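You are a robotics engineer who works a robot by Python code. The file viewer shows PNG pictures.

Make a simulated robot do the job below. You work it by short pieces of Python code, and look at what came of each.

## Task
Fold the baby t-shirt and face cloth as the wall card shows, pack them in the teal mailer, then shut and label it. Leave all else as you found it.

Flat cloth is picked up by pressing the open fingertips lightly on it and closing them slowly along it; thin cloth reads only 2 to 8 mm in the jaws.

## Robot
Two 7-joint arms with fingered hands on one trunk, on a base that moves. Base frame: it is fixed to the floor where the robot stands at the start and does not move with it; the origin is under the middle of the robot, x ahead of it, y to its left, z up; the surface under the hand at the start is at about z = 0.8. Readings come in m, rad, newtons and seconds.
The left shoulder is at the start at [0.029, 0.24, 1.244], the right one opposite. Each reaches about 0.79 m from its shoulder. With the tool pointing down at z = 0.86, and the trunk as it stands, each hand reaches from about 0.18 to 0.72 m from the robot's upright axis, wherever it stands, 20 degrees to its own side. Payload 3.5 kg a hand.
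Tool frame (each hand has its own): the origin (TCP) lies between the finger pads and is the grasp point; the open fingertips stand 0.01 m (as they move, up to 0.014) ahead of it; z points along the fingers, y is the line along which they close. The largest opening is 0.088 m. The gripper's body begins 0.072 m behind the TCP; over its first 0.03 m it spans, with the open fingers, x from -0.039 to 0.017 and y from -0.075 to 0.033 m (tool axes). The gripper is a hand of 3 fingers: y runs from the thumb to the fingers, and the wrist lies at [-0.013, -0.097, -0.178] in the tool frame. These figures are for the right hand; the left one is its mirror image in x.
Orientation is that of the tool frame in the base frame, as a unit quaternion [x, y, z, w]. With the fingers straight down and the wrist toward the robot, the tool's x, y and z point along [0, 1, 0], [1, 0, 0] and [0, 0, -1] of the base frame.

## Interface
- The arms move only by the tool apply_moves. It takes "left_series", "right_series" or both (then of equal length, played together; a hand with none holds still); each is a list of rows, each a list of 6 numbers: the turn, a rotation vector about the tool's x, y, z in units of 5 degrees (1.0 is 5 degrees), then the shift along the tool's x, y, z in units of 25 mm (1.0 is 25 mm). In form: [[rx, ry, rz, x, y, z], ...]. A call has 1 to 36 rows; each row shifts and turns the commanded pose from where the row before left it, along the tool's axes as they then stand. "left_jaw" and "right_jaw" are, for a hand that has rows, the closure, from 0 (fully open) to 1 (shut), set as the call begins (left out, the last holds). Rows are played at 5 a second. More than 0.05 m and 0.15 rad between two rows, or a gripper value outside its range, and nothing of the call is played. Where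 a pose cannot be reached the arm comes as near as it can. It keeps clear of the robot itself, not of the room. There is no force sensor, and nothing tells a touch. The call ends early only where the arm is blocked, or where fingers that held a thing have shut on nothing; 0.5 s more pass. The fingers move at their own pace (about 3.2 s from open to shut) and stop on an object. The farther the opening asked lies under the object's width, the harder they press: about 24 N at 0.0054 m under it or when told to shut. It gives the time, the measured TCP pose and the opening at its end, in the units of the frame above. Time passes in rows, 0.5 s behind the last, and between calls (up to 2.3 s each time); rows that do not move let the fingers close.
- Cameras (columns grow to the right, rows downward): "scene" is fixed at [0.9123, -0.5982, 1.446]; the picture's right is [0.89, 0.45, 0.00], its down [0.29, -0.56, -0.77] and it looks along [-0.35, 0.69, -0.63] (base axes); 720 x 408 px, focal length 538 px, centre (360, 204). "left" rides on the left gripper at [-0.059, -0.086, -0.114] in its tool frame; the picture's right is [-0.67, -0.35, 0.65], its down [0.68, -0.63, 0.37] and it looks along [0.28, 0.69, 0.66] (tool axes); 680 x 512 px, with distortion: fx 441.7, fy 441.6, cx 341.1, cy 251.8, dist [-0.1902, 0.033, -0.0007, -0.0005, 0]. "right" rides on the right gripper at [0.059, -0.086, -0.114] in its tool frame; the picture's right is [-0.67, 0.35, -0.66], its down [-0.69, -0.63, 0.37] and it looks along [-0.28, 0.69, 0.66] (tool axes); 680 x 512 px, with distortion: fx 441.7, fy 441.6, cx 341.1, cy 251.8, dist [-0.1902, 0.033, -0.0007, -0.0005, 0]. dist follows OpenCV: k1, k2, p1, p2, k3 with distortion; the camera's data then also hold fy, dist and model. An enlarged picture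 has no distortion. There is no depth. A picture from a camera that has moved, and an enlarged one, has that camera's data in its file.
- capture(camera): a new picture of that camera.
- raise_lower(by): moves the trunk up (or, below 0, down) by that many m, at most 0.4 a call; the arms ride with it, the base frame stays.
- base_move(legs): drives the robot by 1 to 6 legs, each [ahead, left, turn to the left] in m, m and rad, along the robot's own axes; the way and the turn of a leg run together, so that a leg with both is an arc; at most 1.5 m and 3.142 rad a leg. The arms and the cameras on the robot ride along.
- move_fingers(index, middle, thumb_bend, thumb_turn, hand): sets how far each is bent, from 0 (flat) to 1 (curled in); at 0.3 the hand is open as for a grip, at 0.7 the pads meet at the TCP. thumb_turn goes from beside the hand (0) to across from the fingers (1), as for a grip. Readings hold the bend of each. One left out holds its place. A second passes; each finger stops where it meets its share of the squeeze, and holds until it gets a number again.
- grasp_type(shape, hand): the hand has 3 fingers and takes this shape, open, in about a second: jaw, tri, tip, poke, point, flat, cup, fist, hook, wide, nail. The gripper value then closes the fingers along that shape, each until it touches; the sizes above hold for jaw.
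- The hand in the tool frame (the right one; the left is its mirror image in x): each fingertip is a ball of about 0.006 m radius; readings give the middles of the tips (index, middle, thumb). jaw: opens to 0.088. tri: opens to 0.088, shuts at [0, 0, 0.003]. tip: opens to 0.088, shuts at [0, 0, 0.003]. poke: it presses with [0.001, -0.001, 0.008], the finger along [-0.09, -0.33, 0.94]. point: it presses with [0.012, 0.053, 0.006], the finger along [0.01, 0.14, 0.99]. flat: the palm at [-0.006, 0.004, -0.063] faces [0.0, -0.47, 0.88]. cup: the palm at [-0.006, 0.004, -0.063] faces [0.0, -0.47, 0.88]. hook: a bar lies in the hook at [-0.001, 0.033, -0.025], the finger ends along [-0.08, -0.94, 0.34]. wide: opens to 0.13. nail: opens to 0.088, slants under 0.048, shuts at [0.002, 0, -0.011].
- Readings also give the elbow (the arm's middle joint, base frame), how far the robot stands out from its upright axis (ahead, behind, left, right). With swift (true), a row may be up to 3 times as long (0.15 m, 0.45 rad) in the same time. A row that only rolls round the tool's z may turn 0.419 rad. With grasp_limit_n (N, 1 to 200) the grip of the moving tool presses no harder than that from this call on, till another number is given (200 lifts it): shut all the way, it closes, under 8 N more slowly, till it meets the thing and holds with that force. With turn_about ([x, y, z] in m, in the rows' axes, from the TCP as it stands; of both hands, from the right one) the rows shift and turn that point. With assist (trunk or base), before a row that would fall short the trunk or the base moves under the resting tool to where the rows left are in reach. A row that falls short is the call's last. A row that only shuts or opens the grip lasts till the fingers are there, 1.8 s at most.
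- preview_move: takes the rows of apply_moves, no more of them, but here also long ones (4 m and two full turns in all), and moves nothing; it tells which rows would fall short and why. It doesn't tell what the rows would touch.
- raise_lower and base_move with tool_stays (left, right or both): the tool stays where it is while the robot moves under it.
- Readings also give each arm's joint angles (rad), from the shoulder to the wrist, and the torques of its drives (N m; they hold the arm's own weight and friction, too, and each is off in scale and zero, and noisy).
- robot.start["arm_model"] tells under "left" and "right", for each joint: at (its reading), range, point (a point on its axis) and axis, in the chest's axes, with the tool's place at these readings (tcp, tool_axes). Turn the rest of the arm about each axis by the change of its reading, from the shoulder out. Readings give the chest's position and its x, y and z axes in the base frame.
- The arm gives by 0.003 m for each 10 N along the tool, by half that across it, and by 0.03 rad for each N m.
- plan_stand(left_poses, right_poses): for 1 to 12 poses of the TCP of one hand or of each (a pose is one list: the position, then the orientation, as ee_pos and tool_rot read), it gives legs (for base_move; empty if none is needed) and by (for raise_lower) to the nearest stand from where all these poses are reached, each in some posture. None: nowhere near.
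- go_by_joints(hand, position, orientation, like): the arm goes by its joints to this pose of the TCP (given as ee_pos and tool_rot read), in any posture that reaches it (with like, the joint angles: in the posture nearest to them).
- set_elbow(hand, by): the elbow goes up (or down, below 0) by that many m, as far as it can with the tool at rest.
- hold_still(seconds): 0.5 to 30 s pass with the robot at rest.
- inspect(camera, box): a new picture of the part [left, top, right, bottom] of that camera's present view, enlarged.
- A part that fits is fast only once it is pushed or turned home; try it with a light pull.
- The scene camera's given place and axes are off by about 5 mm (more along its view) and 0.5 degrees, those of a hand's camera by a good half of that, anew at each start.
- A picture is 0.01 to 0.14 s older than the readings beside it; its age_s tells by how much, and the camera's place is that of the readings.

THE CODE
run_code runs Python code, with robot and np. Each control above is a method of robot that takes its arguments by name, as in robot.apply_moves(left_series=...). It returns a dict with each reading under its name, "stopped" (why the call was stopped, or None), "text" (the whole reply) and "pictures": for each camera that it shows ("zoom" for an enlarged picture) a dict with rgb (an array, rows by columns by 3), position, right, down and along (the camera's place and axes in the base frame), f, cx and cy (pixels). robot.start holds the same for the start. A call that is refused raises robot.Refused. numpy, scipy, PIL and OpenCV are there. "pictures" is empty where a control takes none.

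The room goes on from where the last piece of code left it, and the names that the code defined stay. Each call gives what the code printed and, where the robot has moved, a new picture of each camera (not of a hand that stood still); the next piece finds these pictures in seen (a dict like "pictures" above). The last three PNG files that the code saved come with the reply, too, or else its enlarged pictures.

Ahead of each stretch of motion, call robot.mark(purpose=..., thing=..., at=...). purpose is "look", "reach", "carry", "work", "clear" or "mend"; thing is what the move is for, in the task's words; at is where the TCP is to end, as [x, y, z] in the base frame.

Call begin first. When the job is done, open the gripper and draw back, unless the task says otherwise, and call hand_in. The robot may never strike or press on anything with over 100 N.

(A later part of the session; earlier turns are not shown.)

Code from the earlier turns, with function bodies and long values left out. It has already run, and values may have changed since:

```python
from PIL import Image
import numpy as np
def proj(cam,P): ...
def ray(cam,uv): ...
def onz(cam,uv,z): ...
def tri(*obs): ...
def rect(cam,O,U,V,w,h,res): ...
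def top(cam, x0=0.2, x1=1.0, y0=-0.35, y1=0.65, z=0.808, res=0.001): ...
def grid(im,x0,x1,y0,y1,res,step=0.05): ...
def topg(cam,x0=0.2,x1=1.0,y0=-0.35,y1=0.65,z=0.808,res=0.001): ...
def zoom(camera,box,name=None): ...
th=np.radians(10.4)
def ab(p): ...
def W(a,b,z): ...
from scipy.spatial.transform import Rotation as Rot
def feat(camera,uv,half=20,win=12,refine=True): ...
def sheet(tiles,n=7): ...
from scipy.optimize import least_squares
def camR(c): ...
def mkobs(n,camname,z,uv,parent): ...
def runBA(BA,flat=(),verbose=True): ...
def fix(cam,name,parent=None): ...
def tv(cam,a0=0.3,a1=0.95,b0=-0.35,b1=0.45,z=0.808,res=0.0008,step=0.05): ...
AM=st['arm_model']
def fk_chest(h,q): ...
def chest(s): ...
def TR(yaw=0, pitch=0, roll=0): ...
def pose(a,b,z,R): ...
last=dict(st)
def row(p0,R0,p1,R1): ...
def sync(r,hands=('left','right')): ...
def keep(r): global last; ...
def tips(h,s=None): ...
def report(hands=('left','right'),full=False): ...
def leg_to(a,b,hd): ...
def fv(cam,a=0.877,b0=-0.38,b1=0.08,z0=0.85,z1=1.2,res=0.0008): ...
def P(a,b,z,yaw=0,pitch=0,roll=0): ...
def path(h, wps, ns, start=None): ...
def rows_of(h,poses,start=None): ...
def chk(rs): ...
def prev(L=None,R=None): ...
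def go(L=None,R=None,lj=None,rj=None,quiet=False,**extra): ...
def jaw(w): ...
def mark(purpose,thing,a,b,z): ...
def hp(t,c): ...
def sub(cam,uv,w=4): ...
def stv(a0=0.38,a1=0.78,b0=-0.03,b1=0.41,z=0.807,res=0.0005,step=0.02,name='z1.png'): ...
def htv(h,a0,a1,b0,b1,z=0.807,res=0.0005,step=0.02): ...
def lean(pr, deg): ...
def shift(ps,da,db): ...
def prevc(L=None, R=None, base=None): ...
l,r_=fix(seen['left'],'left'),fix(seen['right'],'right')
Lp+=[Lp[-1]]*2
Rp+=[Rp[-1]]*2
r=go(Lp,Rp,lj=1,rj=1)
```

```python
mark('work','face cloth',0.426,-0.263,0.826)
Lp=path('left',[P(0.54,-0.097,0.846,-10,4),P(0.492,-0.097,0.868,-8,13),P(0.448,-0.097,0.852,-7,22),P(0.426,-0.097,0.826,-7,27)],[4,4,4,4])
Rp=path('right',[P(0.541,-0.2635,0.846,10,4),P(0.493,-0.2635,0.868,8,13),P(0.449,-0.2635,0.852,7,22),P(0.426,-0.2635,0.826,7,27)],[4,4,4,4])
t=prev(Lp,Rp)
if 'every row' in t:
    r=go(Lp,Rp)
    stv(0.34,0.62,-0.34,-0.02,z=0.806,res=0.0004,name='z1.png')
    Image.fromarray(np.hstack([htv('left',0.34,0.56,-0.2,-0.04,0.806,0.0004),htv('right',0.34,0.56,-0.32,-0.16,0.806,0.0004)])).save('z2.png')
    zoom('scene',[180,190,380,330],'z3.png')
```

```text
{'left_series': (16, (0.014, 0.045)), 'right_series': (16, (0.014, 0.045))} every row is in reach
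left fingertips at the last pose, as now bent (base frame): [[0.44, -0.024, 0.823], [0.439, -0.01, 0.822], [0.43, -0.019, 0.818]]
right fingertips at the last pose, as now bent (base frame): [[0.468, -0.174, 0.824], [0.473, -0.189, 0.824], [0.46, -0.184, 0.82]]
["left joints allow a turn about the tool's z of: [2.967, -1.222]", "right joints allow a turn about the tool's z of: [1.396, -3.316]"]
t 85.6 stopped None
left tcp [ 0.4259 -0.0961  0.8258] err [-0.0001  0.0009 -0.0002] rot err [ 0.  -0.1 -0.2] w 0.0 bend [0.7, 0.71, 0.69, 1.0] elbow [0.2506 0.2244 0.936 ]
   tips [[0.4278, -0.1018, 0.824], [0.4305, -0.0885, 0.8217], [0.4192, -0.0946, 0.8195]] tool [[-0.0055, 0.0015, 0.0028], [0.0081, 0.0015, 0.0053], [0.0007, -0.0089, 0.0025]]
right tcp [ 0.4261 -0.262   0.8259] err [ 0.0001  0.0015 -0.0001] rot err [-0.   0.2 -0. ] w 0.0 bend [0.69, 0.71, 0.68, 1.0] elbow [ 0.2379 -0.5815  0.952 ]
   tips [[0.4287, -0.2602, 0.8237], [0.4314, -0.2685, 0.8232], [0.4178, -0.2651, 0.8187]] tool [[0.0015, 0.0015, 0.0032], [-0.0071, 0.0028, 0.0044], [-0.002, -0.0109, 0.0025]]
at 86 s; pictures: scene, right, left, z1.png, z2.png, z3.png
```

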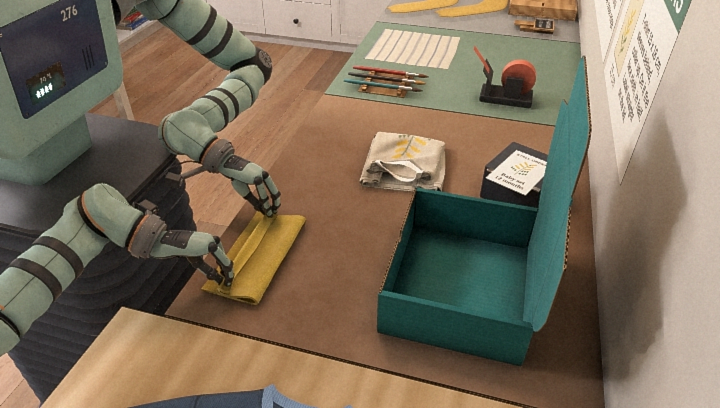

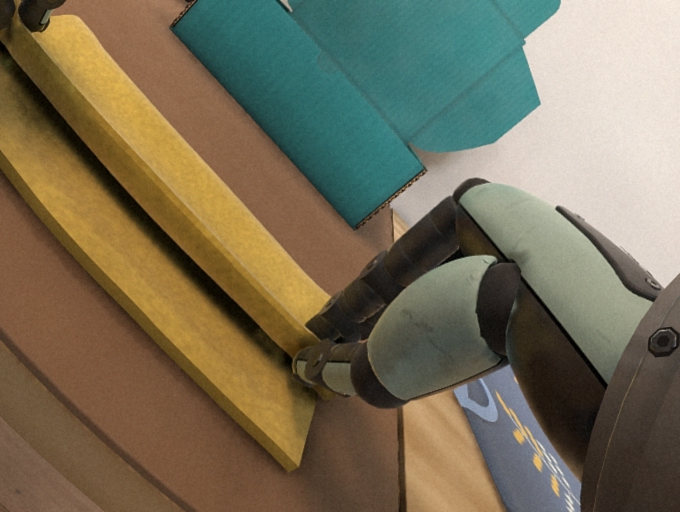

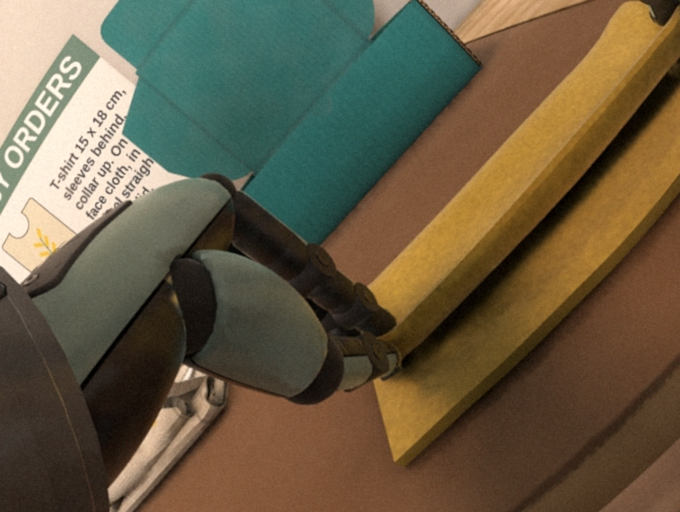

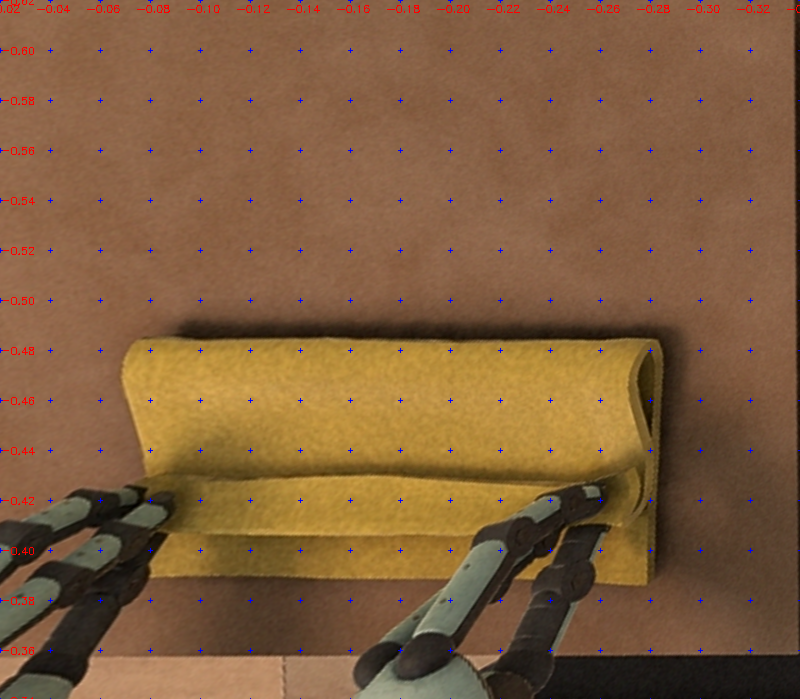

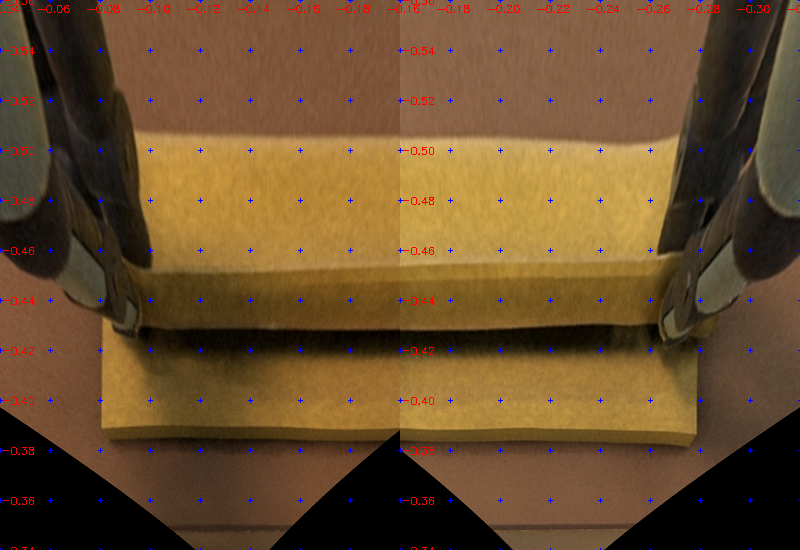

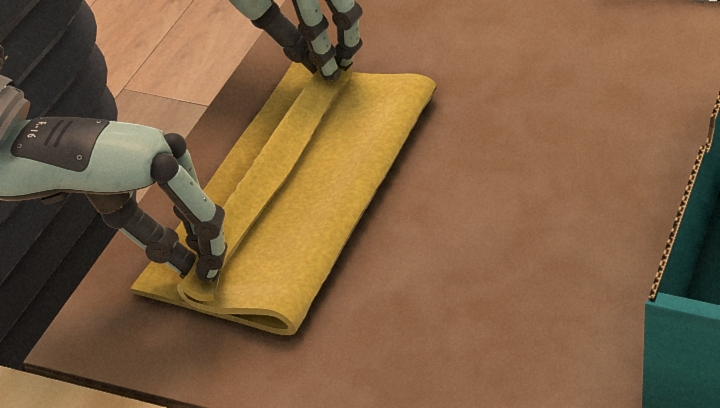

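```python
mark('clear','face cloth',0.40,-0.263,0.86)
Lp=path('left',[P(0.422,-0.097,0.828,-7,24),P(0.408,-0.097,0.825,-7,6),P(0.378,-0.097,0.825,-7,0),P(0.385,-0.09,0.865,-9,0)],[2,4,4,3])
Rp=path('right',[P(0.422,-0.2635,0.828,7,24),P(0.408,-0.2635,0.825,7,6),P(0.378,-0.2635,0.825,7,0),P(0.385,-0.255,0.865,5,0)],[2,4,4,3])
t=prev(Lp,Rp)
if 'every row' in t:
    r=go(Lp,Rp,lj=jaw(0.03),rj=jaw(0.03))
    stv(0.34,0.62,-0.34,-0.02,z=0.806,res=0.0004,name='z1.png')
    zoom('scene',[180,190,380,330],'z3.png')
    for base in [(0.134,-0.02),(0.134,-0.055),(0.134,-0.09)]:
        L=[P(0.6,0.12,0.9,-55),P(0.683,0.09,0.86,-103),P(0.683,0.09,0.815,-103),P(0.69,0.07,0.95,-85),P(0.70,-0.02,1.04,-50,8),P(0.715,-0.10,1.04,-24,12),P(0.71,-0.10,0.95,-22,12),P(0.826,-0.10,0.838,-22,12)]
        R=[P(0.52,-0.05,0.9,-25),P(0.568,0.075,0.86,-55),P(0.568,0.075,0.815,-55),P(0.585,0.02,0.95,-38),P(0.635,-0.115,1.04,-3,8),P(0.715,-0.21,1.04,22,12),P(0.71,-0.21,0.95,22,12),P(0.826,-0.21,0.838,22,12)]
        prevc(L,R,base)
```

```text
{'left_series': (13, (0.019, 0.094)), 'right_series': (13, (0.019, 0.094))} every row is in reach
left fingertips at the last pose, as now bent (base frame): [[0.397, -0.025, 0.861], [0.397, -0.011, 0.859], [0.386, -0.019, 0.861]]
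right fingertips at the last pose, as now bent (base frame): [[0.426, -0.179, 0.863], [0.429, -0.188, 0.861], [0.415, -0.186, 0.863]]
["left joints allow a turn about the tool's z of: [5.76, -0.698]", "right joints allow a turn about the tool's z of: [0.698, -5.76]"]
t 89.4 stopped None
left tcp [ 0.3853 -0.0908  0.8647] err [ 0.0003 -0.0008 -0.0003] rot err [-0.1 -0.1 -0.2] w 0.0293 bend [0.57, 0.56, 0.56, 1.0] elbow [0.242  0.1884 0.912 ]
   tips [[0.4055, -0.0991, 0.8619], [0.4074, -0.0852, 0.862], [0.3633, -0.0874, 0.8615]] tool [[-0.0052, 0.0212, 0.0028], [0.0089, 0.0209, 0.0027], [0.0, -0.0223, 0.0032]]
right tcp [ 0.3854 -0.2553  0.8655] err [ 0.0004 -0.0003  0.0005] rot err [ 0.2  0.  -0.1] w 0.0283 bend [0.56, 0.56, 0.57, 1.0] elbow [ 0.2458 -0.5331  0.924 ]
   tips [[0.4059, -0.2489, 0.8615], [0.407, -0.2631, 0.8619], [0.3636, -0.257, 0.8624]] tool [[0.0045, 0.021, 0.0039], [-0.0098, 0.0209, 0.0035], [0.0002, -0.0218, 0.0032]]
(0.134, -0.02) left hand would fall short: row 8 (row 8: the arm is stretched; short by 0.004 m and 0.0 rad; the last pose is in reach with the trunk moved by -0.1 m; with assist the robot looks for a place from which the rows are in reach)|right hand would fall short: row 1, 2, 3, 4, 5 (row 1: the arm would meet the robot's body; short by 0.014 m and 0.07 rad; another posture of the arm reaches the last pose; with assist the robot looks for a place from which the rows are in reach)
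(0.134, -0.055) right hand would fall short: row 1, 2, 3, 4, 5 (row 1: the arm would meet the robot's body; short by 0.027 m and 0.122 rad; another posture of the arm reaches the last pose; with assist the robot looks for a place from which the rows are in reach)
(0.134, -0.09) right hand would fall short: row 1, 2, 3, 4, 5 (row 1: the arm would meet the robot's body; short by 0.044 m and 0.157 rad; another posture of the arm reaches the last pose; with assist the robot looks for a place from which the rows are in reach)
at 89 s; pictures: scene, right, left, z1.png, z3.png
```

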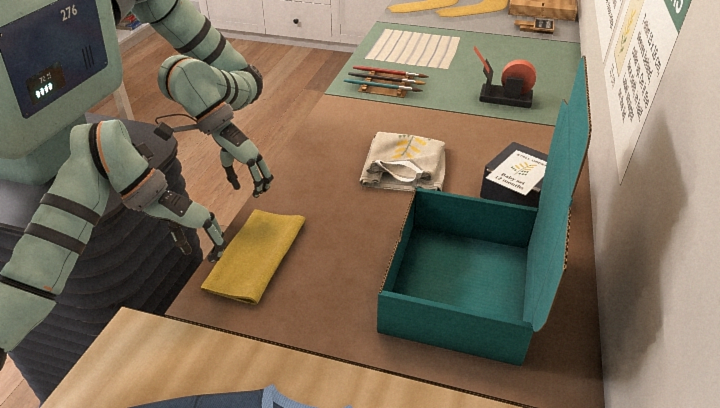

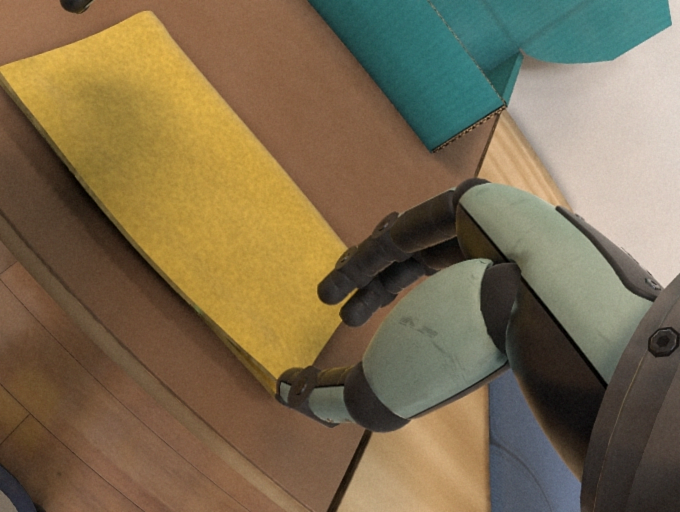

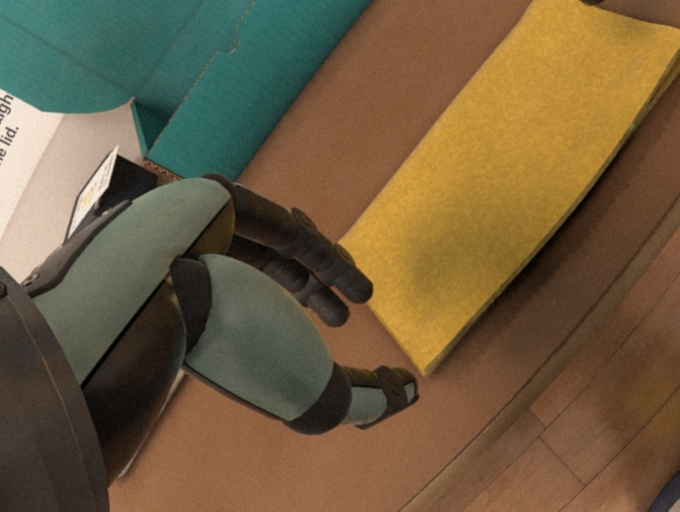

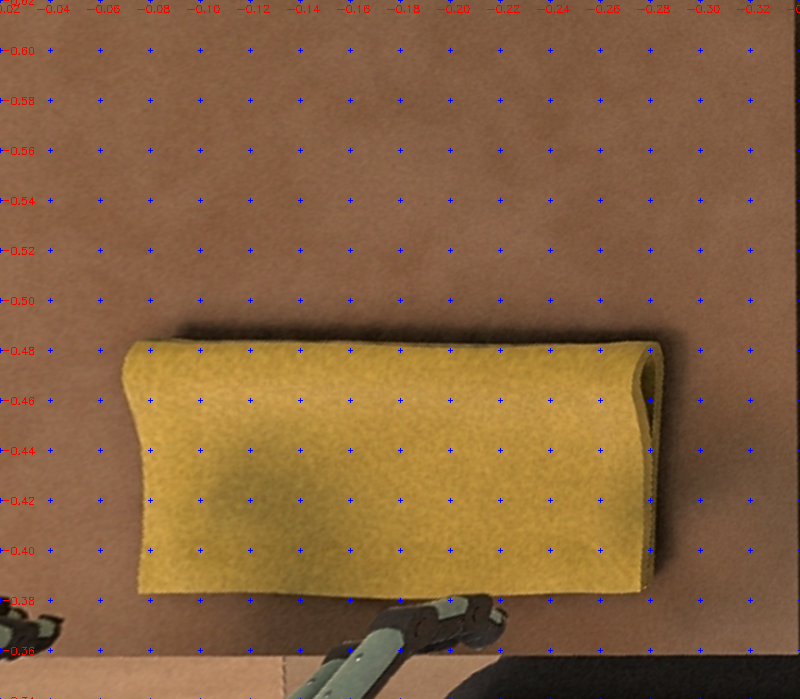

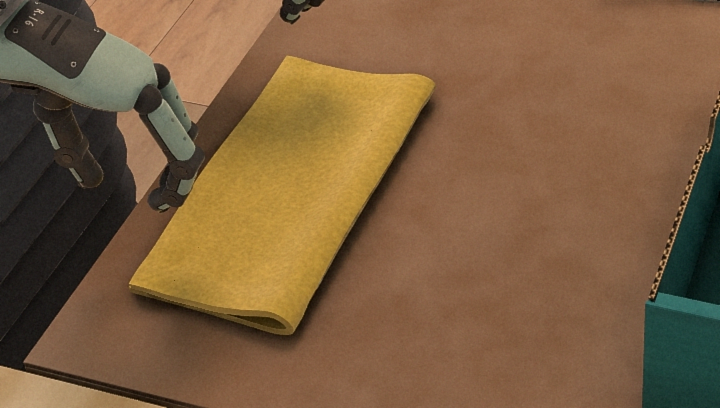

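```python
for base in [(0.134,-0.055),(0.134,0.0),(0.134,0.06),(0.134,0.12),(0.134,0.18),(0.08,0.0),(0.08,0.06),(0.08,0.12)]:
  for yw in (-55,-40,-20):
        L=[P(base[0]+0.45,base[1]+0.15,0.9,-45),P(0.683,0.09,0.86,-100),P(0.683,0.09,0.815,-100),P(0.69,0.07,0.95,-85)]
        R=[P(base[0]+0.42,base[1]-0.06,0.9,-5),P(0.568,0.075,0.86,yw),P(0.568,0.075,0.815,yw),P(0.585,0.02,0.95,yw+17)]
        import io,contextlib
        with contextlib.redirect_stdout(io.StringIO()): t=prevc(L,R,base)
        print(base,yw,[l[:130] for l in t.split('\n') if 'fingertips' not in l])
```

```text
(0.134, -0.055) -55 ["right hand would fall short: row 2, 3, 4 (row 2: the arm would meet the robot's body; short by 0.063 m and 0.279 rad; another post"]
(0.134, -0.055) -40 ['every row is in reach']
(0.134, -0.055) -20 ['every row is in reach']
(0.134, 0.0) -55 ["right hand would fall short: row 2, 3, 4 (row 2: the arm would meet the robot's body; short by 0.047 m and 0.279 rad; another post"]
(0.134, 0.0) -40 ["right hand would fall short: row 3 (row 3: the arm would meet the robot's body; short by 0.023 m and 0.0 rad; another posture of t"]
(0.134, 0.0) -20 ['every row is in reach']
(0.134, 0.06) -55 ["right hand would fall short: row 2, 3, 4 (row 2: the arm would meet the robot's body; short by 0.032 m and 0.332 rad; another post"]
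(0.134, 0.06) -40 ["right hand would fall short: row 4 (row 4: the arm would meet the robot's body; short by 0.018 m and 0.035 rad; another posture of"]
(0.134, 0.06) -20 ['every row is in reach']
(0.134, 0.12) -55 ["right hand would fall short: row 2, 4 (row 2: the arm would meet the robot's body; short by 0.012 m and 0.227 rad; another posture"]
(0.134, 0.12) -40 ['every row is in reach']
(0.134, 0.12) -20 ['every row is in reach']
(0.134, 0.18) -55 ["right hand would fall short: row 4 (row 4: the arm would meet the robot's body; short by 0.003 m and 0.0 rad; another posture of t"]
(0.134, 0.18) -40 ['every row is in reach']
(0.134, 0.18) -20 ['every row is in reach']
(0.08, 0.0) -55 ['left hand would fall short: row 3 (row 3: the arm is stretched; short by 0.009 m and 0.0 rad; another posture of the arm reaches t']
(0.08, 0.0) -40 ['left hand would fall short: row 3 (row 3: the arm is stretched; short by 0.009 m and 0.0 rad; another posture of the arm reaches t']
(0.08, 0.0) -20 ['left hand would fall short: row 3 (row 3: the arm is stretched; short by 0.009 m and 0.0 rad; another posture of the arm reaches t']
(0.08, 0.06) -55 ['left hand would fall short: row 3 (row 3: the arm is stretched; short by 0.037 m and 0.0 rad; another posture of the arm reaches t']
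(0.08, 0.06) -40 ['left hand would fall short: row 3 (row 3: the arm is stretched; short by 0.037 m and 0.0 rad; another posture of the arm reaches t']
(0.08, 0.06) -20 ['left hand would fall short: row 3 (row 3: the arm is stretched; short by 0.037 m and 0.0 rad; another posture of the arm reaches t']
(0.08, 0.12) -55 ['left hand would fall short: row 2, 3, 4 (row 2: the arm is stretched; short by 0.012 m and 0.052 rad; another posture of the arm r']
(0.08, 0.12) -40 ['left hand would fall short: row 2, 3, 4 (row 2: the arm is stretched; short by 0.012 m and 0.052 rad; another posture of the arm r']
(0.08, 0.12) -20 ['left hand would fall short: row 2, 3, 4 (row 2: the arm is stretched; short by 0.012 m and 0.052 rad; another posture of the arm r']
at 89 s; pictures: scene
```

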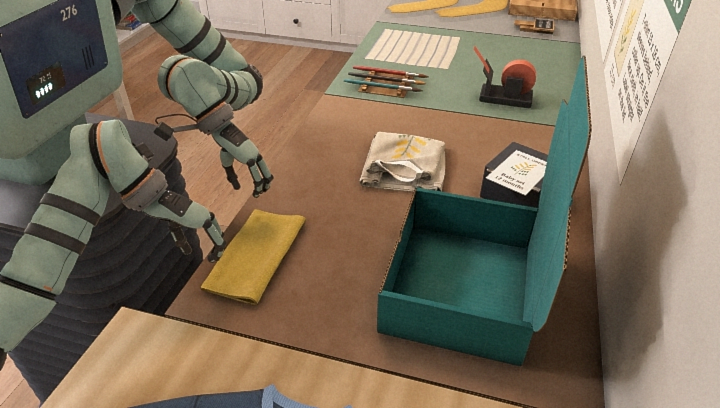

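```python
def chest_at(base=None,s=None):
    s=s or last;cp,cR=chest(s)
    if base is not None:
        x,y,_=s['robot x, y, heading'];cp=cp-np.array([x,y,0])+W(base[0],base[1],0)
    return cp,cR
def ik(h,pose_,q0,base=None,elb=None,wq=0.003,ch=None):
    cp,cR=ch or chest_at(base);lo,hi=np.array(AM[h]['range']).T
    pt=cR.T@(pose_[0]-cp);Rt=cR.T@pose_[1]
    def f(q):
        p,R,pts,_=fk_chest(h,q)
        r=list(p-pt)+list(0.2*Rot.from_matrix(R@Rt.T).as_rotvec())+list(wq*(q-q0))
        if elb is not None: r+=list(0.03*(cp+cR@pts[3]-elb))
        return r
    s=least_squares(f,np.clip(q0,lo+0.03,hi-0.03),bounds=(lo+0.02,hi-0.02))
    p,R,pts,_=fk_chest(h,s.x)
    return s.x,np.linalg.norm(p-pt),np.linalg.norm(Rot.from_matrix(R@Rt.T).as_rotvec()),np.array([ab(cp+cR@x) for x in pts])
rng=np.random.default_rng(0)
def sols(h,pose_,base=None,n=40):
    lo,hi=np.array(AM[h]['range']).T;out=[]
    for i in range(n):
        q,e,er,pts=ik(h,pose_,rng.uniform(lo,hi)*0.7+0.15*(lo+hi),base,wq=0.0005)
        if e<0.002 and er<0.01: out.append(np.r_[q,pts[3]])
    out=np.array(out);return out[np.argsort(out[:,-1])] if len(out) else out
np.set_printoptions(precision=2,linewidth=200)
print(last['right_joint angles'])
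for base in [(0.134,-0.055),(0.134,0.1)]:
    print(base);print(sols('right',P(0.568,0.075,0.815,-55),base))
np.set_printoptions(precision=4)
```

```text
[0.517, 0.572, -0.923, 2.478, 0.998, -2.393, 2.026]
(0.134, -0.055)
[[ 1.18 -0.38 -0.97  0.79  2.32  2.49 -2.01  0.39 -0.12  1.02]
 [ 1.18 -0.38 -0.97  0.79  2.32  2.49 -2.01  0.39 -0.12  1.02]
 [ 1.18 -0.38 -0.97  0.79  2.32  2.49 -2.01  0.39 -0.12  1.02]
 [ 1.18 -0.38 -0.97  0.79  2.32  2.49 -2.01  0.39 -0.12  1.02]
 [ 1.34 -0.31 -1.25  0.79  2.83  2.37 -1.76  0.42 -0.12  1.05]
 [ 1.68 -0.3  -1.8   0.8  -2.44  1.96 -1.33  0.43 -0.1   1.11]
 [ 1.84 -0.35 -2.06  0.79 -2.    1.75 -1.22  0.42 -0.09  1.14]
 [ 1.86 -0.36 -2.1   0.79  2.26 -1.71  2.98  0.42 -0.08  1.14]
 [ 1.86 -0.36 -2.1   0.79  2.26 -1.71  2.98  0.42 -0.08  1.14]
 [ 1.86 -0.36 -2.1   0.79  2.26 -1.71  2.98  0.42 -0.08  1.14]
 [ 1.88 -0.37 -2.14  0.79 -1.86  1.68 -1.2   0.41 -0.08  1.15]
 [ 1.9  -0.38 -2.17  0.79 -1.8   1.66 -1.19  0.41 -0.08  1.15]
 [ 1.9  -0.38 -2.18  0.79 -1.8   1.65 -1.19  0.41 -0.08  1.15]
 [ 1.9  -0.38 -2.18  0.79 -1.8   1.65 -1.19  0.41 -0.08  1.15]]
(0.134, 0.1)
[[ 0.48 -0.31 -0.51  1.56  0.23 -2.54  2.38  0.29 -0.03  0.9 ]
 [ 0.45 -0.37 -0.46  1.55  0.06 -2.43  2.24  0.28 -0.01  0.9 ]
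 [ 0.44 -0.37 -0.46  1.55  0.06 -2.43  2.24  0.28 -0.01  0.9 ]
 [ 0.44 -0.37 -0.45  1.55  0.05 -2.42  2.23  0.28 -0.01  0.9 ]
 [ 0.44 -0.38 -0.45  1.55  0.04 -2.42  2.23  0.28 -0.01  0.9 ]
 [ 0.44 -0.38 -0.45  1.55  0.04 -2.41  2.22  0.28 -0.01  0.9 ]
 [ 0.44 -0.38 -0.45  1.55  0.03 -2.41  2.22  0.28 -0.01  0.9 ]
 [ 0.44 -0.38 -0.45  1.55  1.34  2.41 -2.76  0.28 -0.01  0.9 ]
 [ 0.44 -0.38 -0.45  1.55  0.03 -2.41  2.22  0.28 -0.01  0.9 ]
 [ 0.44 -0.38 -0.45  1.55  0.03 -2.41  2.22  0.28 -0.01  0.9 ]
 [ 0.44 -0.38 -0.45  1.55  0.03 -2.41  2.22  0.28 -0.01  0.9 ]
 [ 0.44 -0.38 -0.45  1.55  0.03 -2.41  2.22  0.28 -0.01  0.9 ]
 [ 0.44 -0.38 -0.45  1.55  1.34  2.41 -2.76  0.28 -0.01  0.9 ]
 [ 0.44 -0.38 -0.45  1.55  0.03 -2.41  2.22  0.28 -0.01  0.9 ]
 [ 0.44 -0.38 -0.45  1.55  0.03 -2.41  2.22  0.28 -0.01  0.9 ]
 [ 0.44 -0.38 -0.45  1.55  0.03 -2.41  2.22  0.28 -0.01  0.9 ]
 [ 0.44 -0.38 -0.45  1.55  0.03 -2.41  2.22  0.28 -0.01  0.9 ]
 [ 0.44 -0.38 -0.45  1.55  0.03 -2.41  2.22  0.28 -0.01  0.9 ]
 [ 0.44 -0.38 -0.45  1.55  0.03 -2.41  2.22  0.28 -0.01  0.9 ]
 [ 0.44 -0.38 -0.45  1.55  0.03 -2.41  2.22  0.28 -0.01  0.9 ]
 [ 0.44 -0.38 -0.45  1.55  0.03 -2.41  2.22  0.28 -0.01  0.9 ]
 [ 1.12  0.25 -1.26  1.59  2.42  2.84 -2.08  0.46 -0.14  1.01]
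 [ 1.25  0.28 -1.4   1.59  2.84  2.58 -1.72  0.47 -0.13  1.04]
 [ 1.95  0.11 -2.17  1.58 -2.04  1.46 -0.76  0.48 -0.03  1.22]
 [ 2.03  0.05 -2.26  1.57 -1.89  1.33 -0.72  0.47 -0.01  1.23]
 [ 2.05  0.03 -2.29  1.57 -1.85  1.29 -0.71  0.47 -0.01  1.23]
 [ 2.09 -0.01 -2.33  1.57 -1.77  1.22 -0.69  0.46  0.01  1.24]
 [ 2.09 -0.01 -2.33  1.57 -1.77  1.22 -0.69  0.46  0.01  1.24]
 [ 2.22 -0.14 -2.48  1.56 -1.48  0.99 -0.68  0.43  0.05  1.25]
 [ 2.23 -0.16 -2.49  1.56  2.21 -0.98  2.98  0.43  0.05  1.25]
 [ 2.23 -0.16 -2.49  1.56  2.21 -0.98  2.98  0.43  0.05  1.25]
 [ 2.23 -0.16 -2.5   1.56 -1.45  0.98 -0.68  0.43  0.05  1.25]
 [ 2.27 -0.21 -2.55  1.56 -1.34  0.9  -0.7   0.42  0.06  1.25]
 [ 2.27 -0.21 -2.55  1.56 -1.34  0.9  -0.7   0.42  0.06  1.25]]
at 89 s; pictures: none, as the robot has not moved
```

```python
mark('reach','baby t-shirt',0.462,-0.149,0.865)
r=keep(robot.base_move(legs=[leg_to(0.132,-0.06,th)]));sync(r);print(r['stopped'])
r=keep(robot.raise_lower(by=-0.03,tool_stays='both'));sync(r);report(full=True)
Lp=path('left',[P(0.60,0.08,0.895,-48),P(0.68,0.09,0.868,-84)],[6,6])
Rp=path('right',[P(0.50,-0.03,0.89,-6),P(0.563,0.094,0.872,-19)],[6,6])
L=[P(0.68,0.09,0.812,-84),P(0.68,0.09,0.95,-80),P(0.68,-0.0,1.04,-45,6),P(0.715,-0.09,1.04,-10,12),P(0.71,-0.09,0.95,-10,12),P(0.826,-0.09,0.838,-10,12)]
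R=[P(0.563,0.094,0.812,-19),P(0.575,0.07,0.95,-15),P(0.61,-0.08,1.04,15,6),P(0.715,-0.195,1.04,45,12),P(0.71,-0.195,0.95,45,12),P(0.826,-0.195,0.838,45,12)]
t=prevc(Lp+L,Rp+R)
```

```text
None
t 93.0 stopped None
left tcp [0.4606 0.0125 0.8645] err [0. 0. 0.] rot err [0. 0. 0.] w 0.0293 bend [0.57, 0.56, 0.56, 1.0] elbow [0.3158 0.2694 0.878 ]
   tips [[0.4808, 0.0041, 0.8618], [0.4826, 0.0181, 0.8618], [0.4386, 0.0158, 0.8613]] tool [[-0.0052, 0.0212, 0.0028], [0.0089, 0.0209, 0.0027], [0.0, -0.0223, 0.0032]]
   q [0.485, 0.426, -0.838, 2.506, 1.068, -2.566, 1.965] tau [5.7, -0.28, 2.37, 2.98, -0.38, -0.07, 0.1]
right tcp [ 0.4609 -0.1523  0.8654] err [0. 0. 0.] rot err [0. 0. 0.] w 0.0283 bend [0.56, 0.56, 0.57, 1.0] elbow [ 0.2091 -0.2956  0.837 ]
   tips [[0.4814, -0.1459, 0.8614], [0.4826, -0.1602, 0.8618], [0.4391, -0.154, 0.8623]] tool [[0.0045, 0.021, 0.0039], [-0.0098, 0.0209, 0.0035], [0.0002, -0.0218, 0.0032]]
   q [0.141, 0.038, -0.597, 2.512, 0.628, -2.447, 1.307] tau [3.91, -1.99, -0.29, 3.46, -0.08, 0.21, 0.08]
base [ 0.1294 -0.0635  0.    ] 10.3705360918679 chest [ 0.1478 -0.0612  1.1433] [[0.9731, 0.1775, -0.1469], [-0.1795, 0.9838, -0.0005], [0.1444, 0.0268, 0.9892]] [0.38, 0.26, 0.41, 0.31] [-0.221, 0.234]
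None right hand would fall short: row 4, 6, 7, 8, 9 (row 4: the arm would meet the robot's body; short by 0.015 m and 0.017 rad; another posture of the arm reaches the last pose; with assist the robot looks for a place from which the rows are in reach)
at 93 s; pictures: scene, right, left
```

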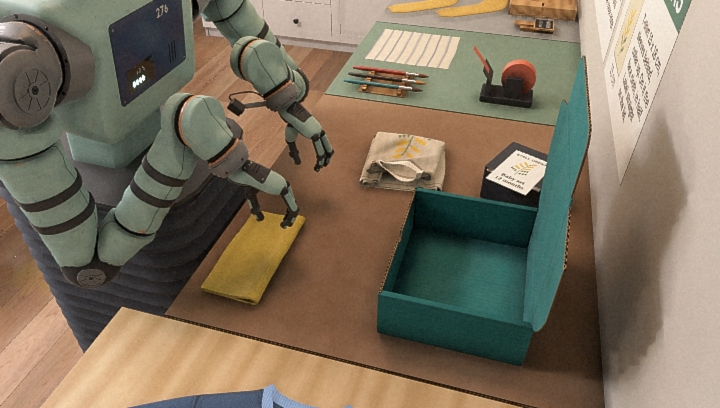

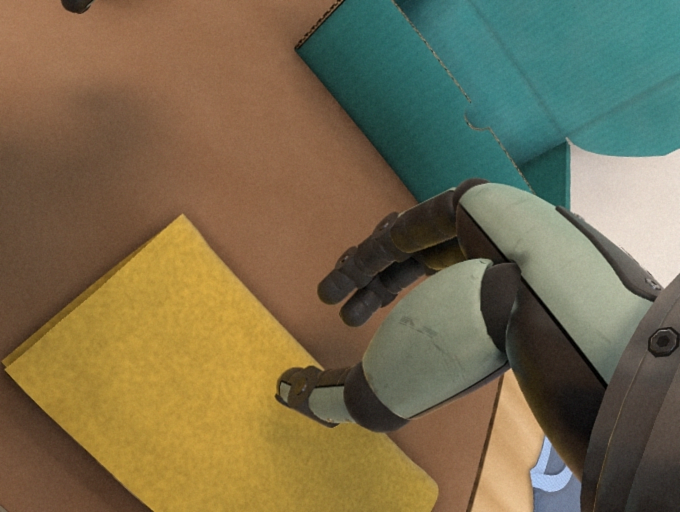

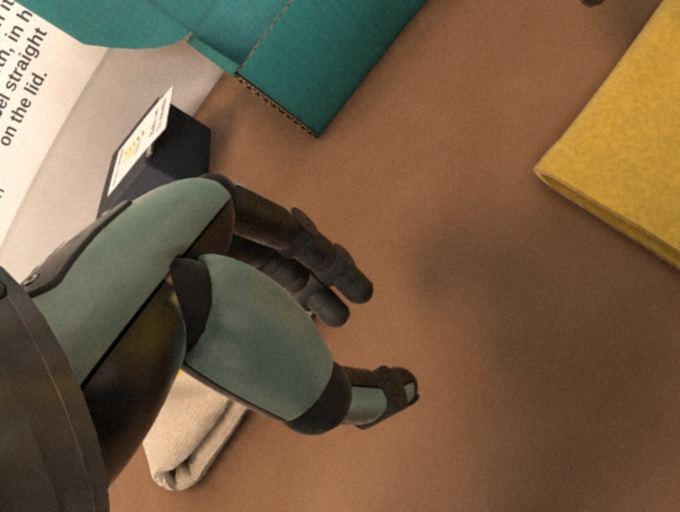

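```python
print(r['text'][-300:])
for via in [(0.58,-0.12,0.90,5),(0.6,-0.10,0.93,10),(0.56,-0.13,0.92,25),(0.62,-0.08,0.92,0)]:
    Rp=path('right',[P(*via),P(0.563,0.094,0.875,-19)],[6,7])
    Lp=path('left',[P(0.60,0.10,0.895,-48),P(0.68,0.09,0.868,-84)],[6,7])
    print(via);t=prevc(Lp+L,Rp+R)
```

```text
oached as far as the arm can: row 1
trunk travel left (down, up): [-0.221, 0.234]
robot x, y, heading: [0.1387, -0.0391, 0.181]
stands out: [0.38, 0.26, 0.41, 0.31]
chest position: [0.1564, -0.0335, 1.1433]
chest axes: [[0.9731, 0.1775, -0.1469], [-0.1795, 0.9838, -0.0005], [0.1444, 0.0268, 0.9892]]
(0.58, -0.12, 0.9, 5)
None every row is in reach
(0.6, -0.1, 0.93, 10)
None every row is in reach
(0.56, -0.13, 0.92, 25)
None every row is in reach
(0.62, -0.08, 0.92, 0)
None every row is in reach
at 93 s; pictures: scene
```

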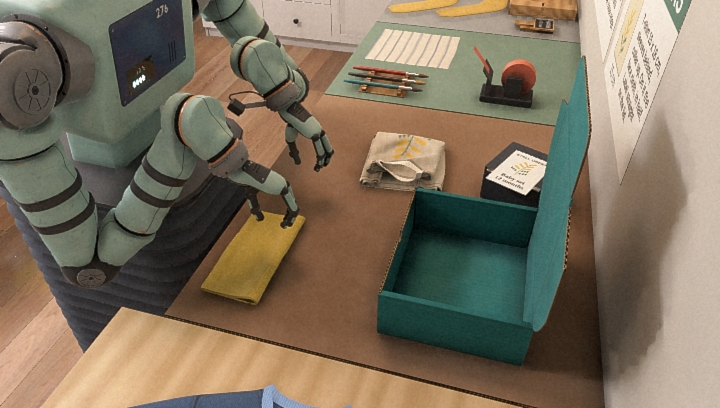

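```python
mark('reach','baby t-shirt',0.563,0.094,0.875)
Rp=path('right',[P(0.575,-0.11,0.905,5),P(0.563,0.094,0.875,-19)],[6,7])
Lp=path('left',[P(0.60,0.10,0.895,-48),P(0.68,0.09,0.868,-84)],[6,7])
t=prevc(Lp,Rp)
if 'every row' in t:
    r=go(Lp,Rp,lj=jaw(0.044),rj=jaw(0.04));report(full=True)
    Image.fromarray(np.hstack([htv('left',0.52,0.74,0.02,0.2,0.82,0.0004),htv('right',0.52,0.74,0.02,0.2,0.82,0.0004)])).save('z2.png')
    Sh2=zoom('scene',[340,105,470,205],'z1.png')
```

```text
None every row is in reach
["left joints allow a turn about the tool's z of: [0.873, -1.047]", "right joints allow a turn about the tool's z of: [0.0, -2.967]"]
t 96.0 stopped None
left tcp [0.6804 0.0903 0.868 ] err [0.0004 0.0003 0.    ] rot err [-0.1 -0.  -0. ] w 0.0425 bend [0.5, 0.5, 0.52, 1.0] elbow [0.4273 0.312  0.994 ]
   tips [[0.6789, 0.062, 0.8653], [0.6912, 0.0631, 0.8651], [0.6768, 0.1186, 0.8645]] tool [[-0.0044, 0.0279, 0.0028], [0.0079, 0.0281, 0.003], [-0.0006, -0.0286, 0.0034]]
right tcp [0.5634 0.0942 0.8753] err [0.0004 0.0002 0.0003] rot err [-0.4 -0.2  0.2] w 0.0382 bend [0.51, 0.52, 0.54, 1.0] elbow [ 0.4055 -0.1558  0.972 ]
   tips [[0.5899, 0.0901, 0.8718], [0.585, 0.0766, 0.8727], [0.5392, 0.1024, 0.8725]] tool [[0.0049, 0.0264, 0.0037], [-0.0095, 0.0262, 0.0028], [-0.0001, -0.0256, 0.0026]]
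t 96.0 stopped None
left tcp [0.6804 0.0903 0.868 ] err [0.0004 0.0003 0.    ] rot err [-0.1 -0.  -0. ] w 0.0425 bend [0.5, 0.5, 0.52, 1.0] elbow [0.4273 0.312  0.994 ]
   tips [[0.6789, 0.062, 0.8653], [0.6912, 0.0631, 0.8651], [0.6768, 0.1186, 0.8645]] tool [[-0.0044, 0.0279, 0.0028], [0.0079, 0.0281, 0.003], [-0.0006, -0.0286, 0.0034]]
   q [0.925, 0.667, -0.483, 1.398, 1.946, -1.703, -0.379] tau [12.81, 5.15, 4.82, 2.51, 0.2, 0.32, 0.1]
right tcp [0.5634 0.0942 0.8753] err [0.0004 0.0002 0.0003] rot err [-0.4 -0.2  0.2] w 0.0382 bend [0.51, 0.52, 0.54, 1.0] elbow [ 0.4055 -0.1558  0.972 ]
   tips [[0.5899, 0.0901, 0.8718], [0.585, 0.0766, 0.8727], [0.5392, 0.1024, 0.8725]] tool [[0.0049, 0.0264, 0.0037], [-0.0095, 0.0262, 0.0028], [-0.0001, -0.0256, 0.0026]]
   q [1.096, -0.262, -0.904, 1.344, 1.03, -2.609, 2.552] tau [10.1, -3.21, 3.23, 3.43, -0.28, -0.21, 0.09]
base [ 0.1294 -0.0635  0.    ] 10.3705360918679 chest [ 0.1496 -0.0599  1.1436] [[0.9729, 0.1772, -0.1482], [-0.1794, 0.9838, -0.0016], [0.1455, 0.0281, 0.989]] [0.61, 0.26, 0.45, 0.32] [-0.221, 0.234]
at 96 s; pictures: scene, right, left, z2.png, z1.png
```

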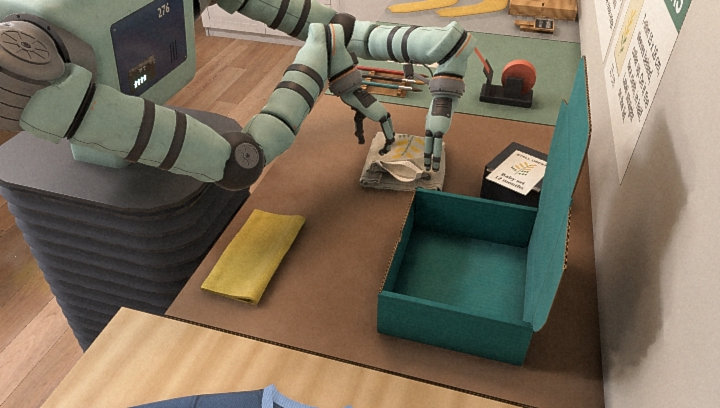

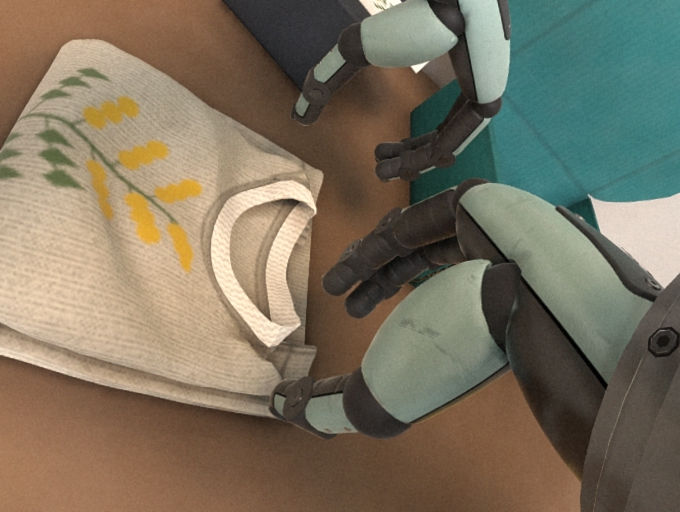

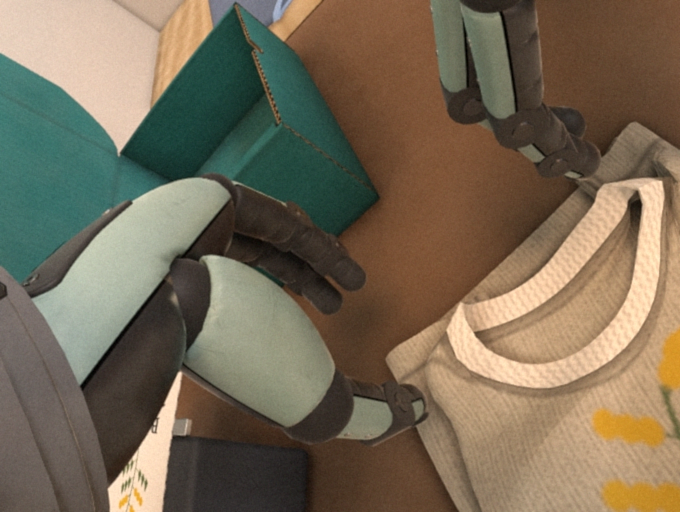

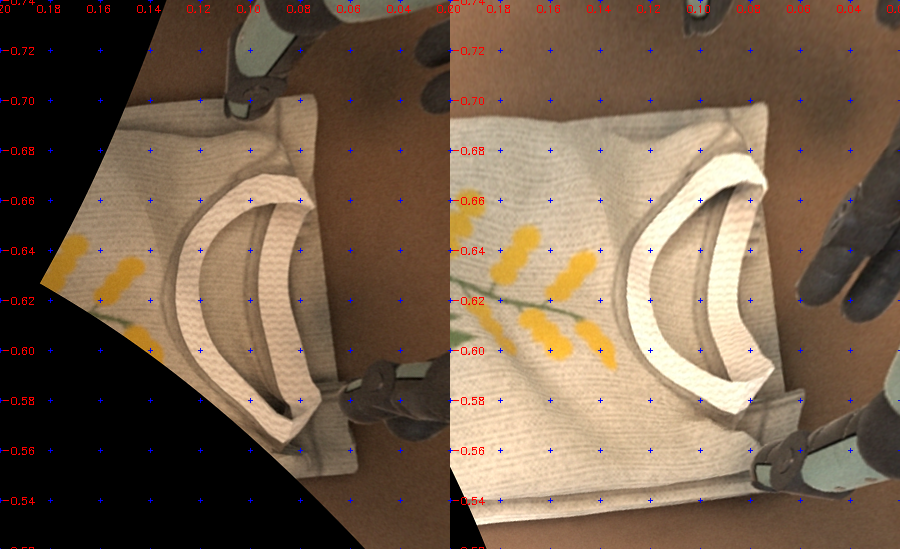

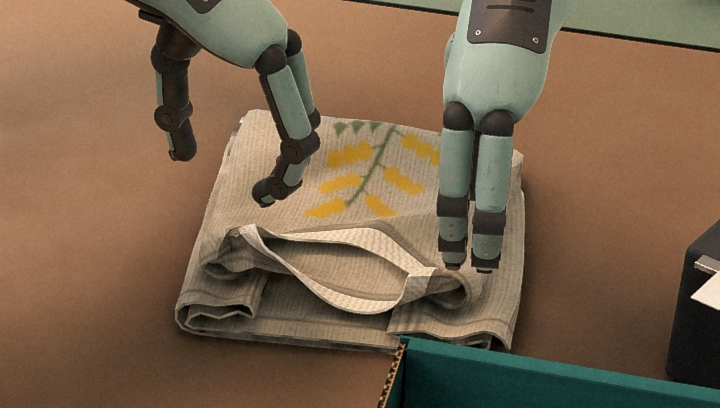

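```python
mark('reach','baby t-shirt',0.559,0.099,0.8105)
Lp=path('left',[P(0.675,0.091,0.838,-84,-3),P(0.675,0.091,0.8105,-84,-3)],[3,5])
Rp=path('right',[P(0.559,0.099,0.845,-17,4),P(0.559,0.099,0.8105,-17,4)],[3,5])
t=prevc(Lp,Rp)
if 'every row' in t:
    r=go(Lp,Rp)
    zoom('right',[200,210,420,450],'z1.png');zoom('left',[270,230,510,450],'z2.png');zoom('scene',[340,115,470,205],'z3.png')
```

```text
None every row is in reach
["left joints allow a turn about the tool's z of: [1.047, -0.873]", "right joints allow a turn about the tool's z of: [0.175, -1.745]"]
t 98.1 stopped None
left tcp [0.6747 0.0911 0.8134] err [-0.0003  0.0001  0.0029] rot err [ 0.3  0.2 -0.1] w 0.0437 bend [0.5, 0.5, 0.5, 1.0] elbow [0.4181 0.3005 0.973 ]
   tips [[0.6733, 0.0631, 0.809], [0.6855, 0.0642, 0.8088], [0.6715, 0.1194, 0.8125]] tool [[-0.0044, 0.0279, 0.0028], [0.0079, 0.0281, 0.003], [-0.0002, -0.0284, 0.0025]]
right tcp [0.5588 0.0987 0.8126] err [-0.0002 -0.0003  0.0021] rot err [-0.3  0.2 -0. ] w 0.0389 bend [0.51, 0.52, 0.54, 1.0] elbow [ 0.4366 -0.1696  1.003 ]
   tips [[0.5857, 0.0957, 0.8109], [0.5812, 0.082, 0.8117], [0.5346, 0.1059, 0.8088]] tool [[0.0049, 0.0264, 0.0037], [-0.0095, 0.0262, 0.0028], [-0.0002, -0.0255, 0.0019]]
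at 98 s; pictures: scene, right, left, z1.png, z2.png, z3.png
```

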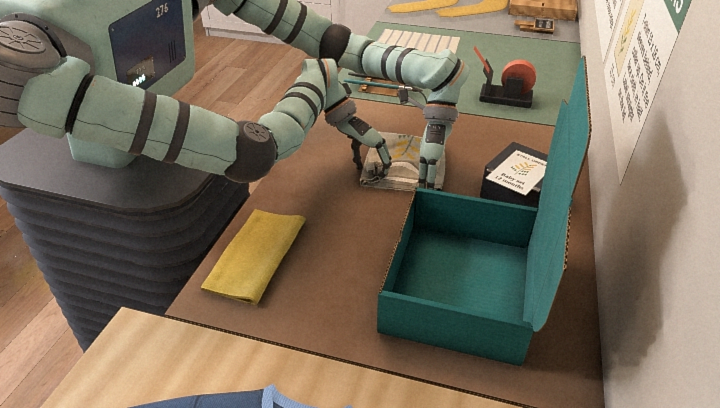

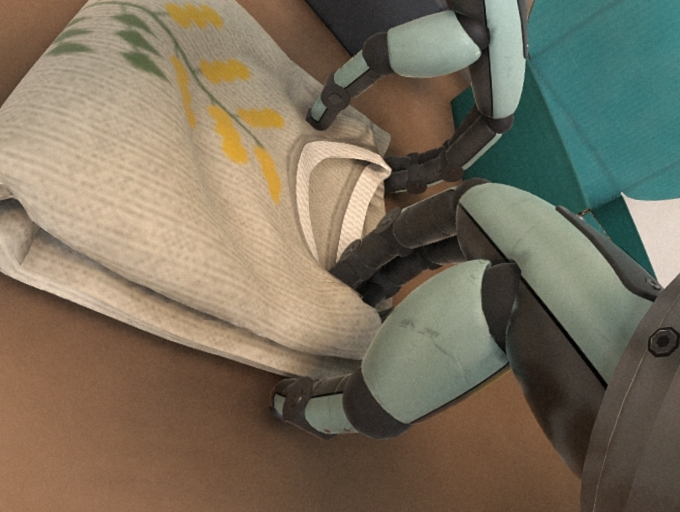

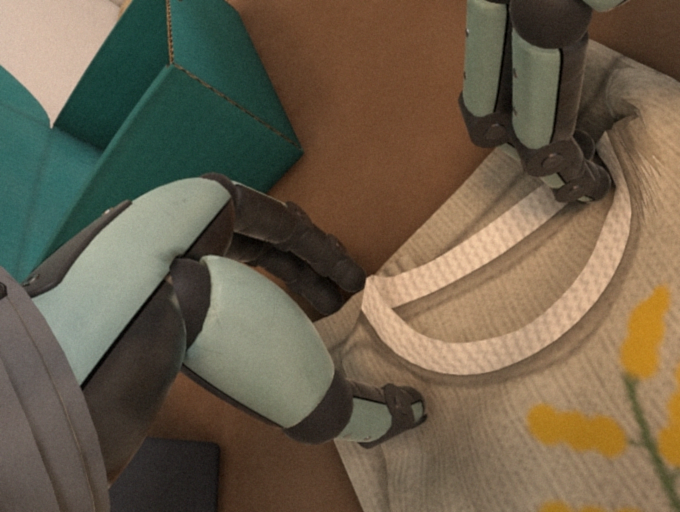

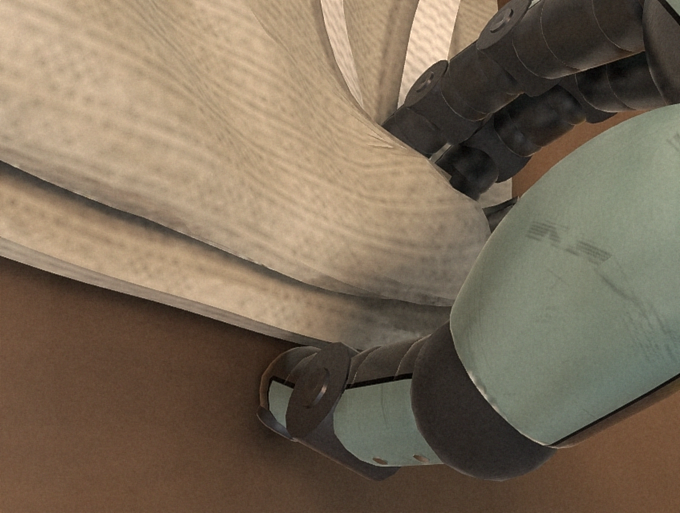

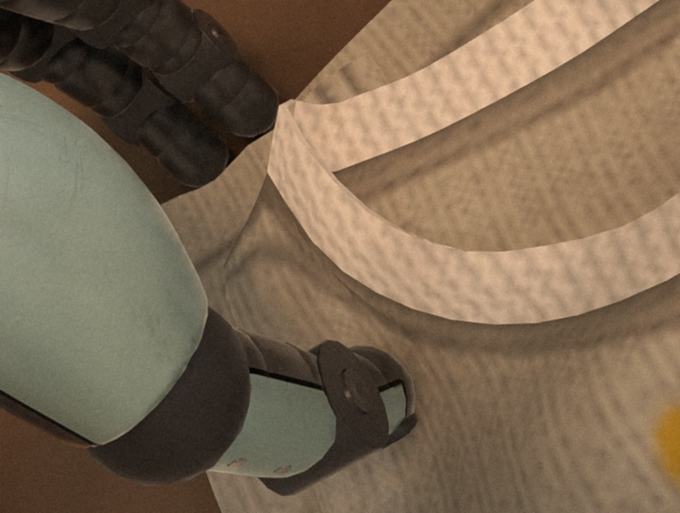

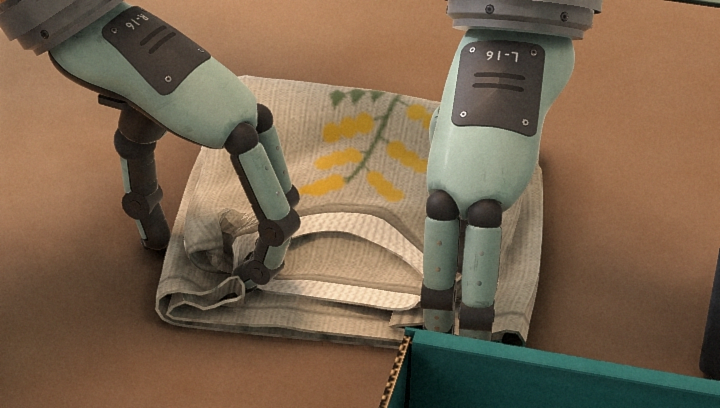

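```python
mark('reach','baby t-shirt',0.571,0.095,0.8105)
Lp=path('left',[P(0.6735,0.105,0.8105,-84,-2)],[7]);Lp+=[Lp[-1]]*2
Rp=path('right',[P(0.571,0.0955,0.8103,-17,3)],[7]);Rp+=[Rp[-1]]*2
r=go(Lp,Rp,lj=1,rj=1,grasp_limit_n=16)
zoom('right',[200,210,420,450],'z1.png');zoom('left',[270,230,510,450],'z2.png');zoom('scene',[340,115,470,205],'z3.png')
```

```text
["left joints allow a turn about the tool's z of: [1.222, -1.047]", "right joints allow a turn about the tool's z of: [0.349, -1.571]"]
t 100.4 stopped None
left tcp [0.6737 0.1044 0.8146] err [ 0.0002 -0.0006  0.0041] rot err [ 0.4  0.3 -0.1] w 0.0041 bend [0.69, 0.7, 0.61, 1.0] elbow [0.4127 0.3096 0.972 ]
   tips [[0.669, 0.1011, 0.8109], [0.6834, 0.1009, 0.8105], [0.6715, 0.1218, 0.8121]] tool [[-0.0051, 0.0029, 0.0036], [0.0092, 0.0047, 0.004], [-0.0004, -0.0174, 0.0032]]
right tcp [0.5714 0.0946 0.8132] err [ 0.0004 -0.0009  0.0029] rot err [-0.4  0.  -0.1] w 0.0017 bend [0.7, 0.68, 0.68, 1.0] elbow [ 0.4581 -0.1685  1.045 ]
   tips [[0.5794, 0.1027, 0.8103], [0.5754, 0.0839, 0.81], [0.5601, 0.0972, 0.8093]] tool [[0.0101, 0.0051, 0.0032], [-0.0091, 0.0068, 0.0036], [-0.0008, -0.0117, 0.0032]]
at 101 s; pictures: scene, right, left, z1.png, z2.png, z3.png
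```

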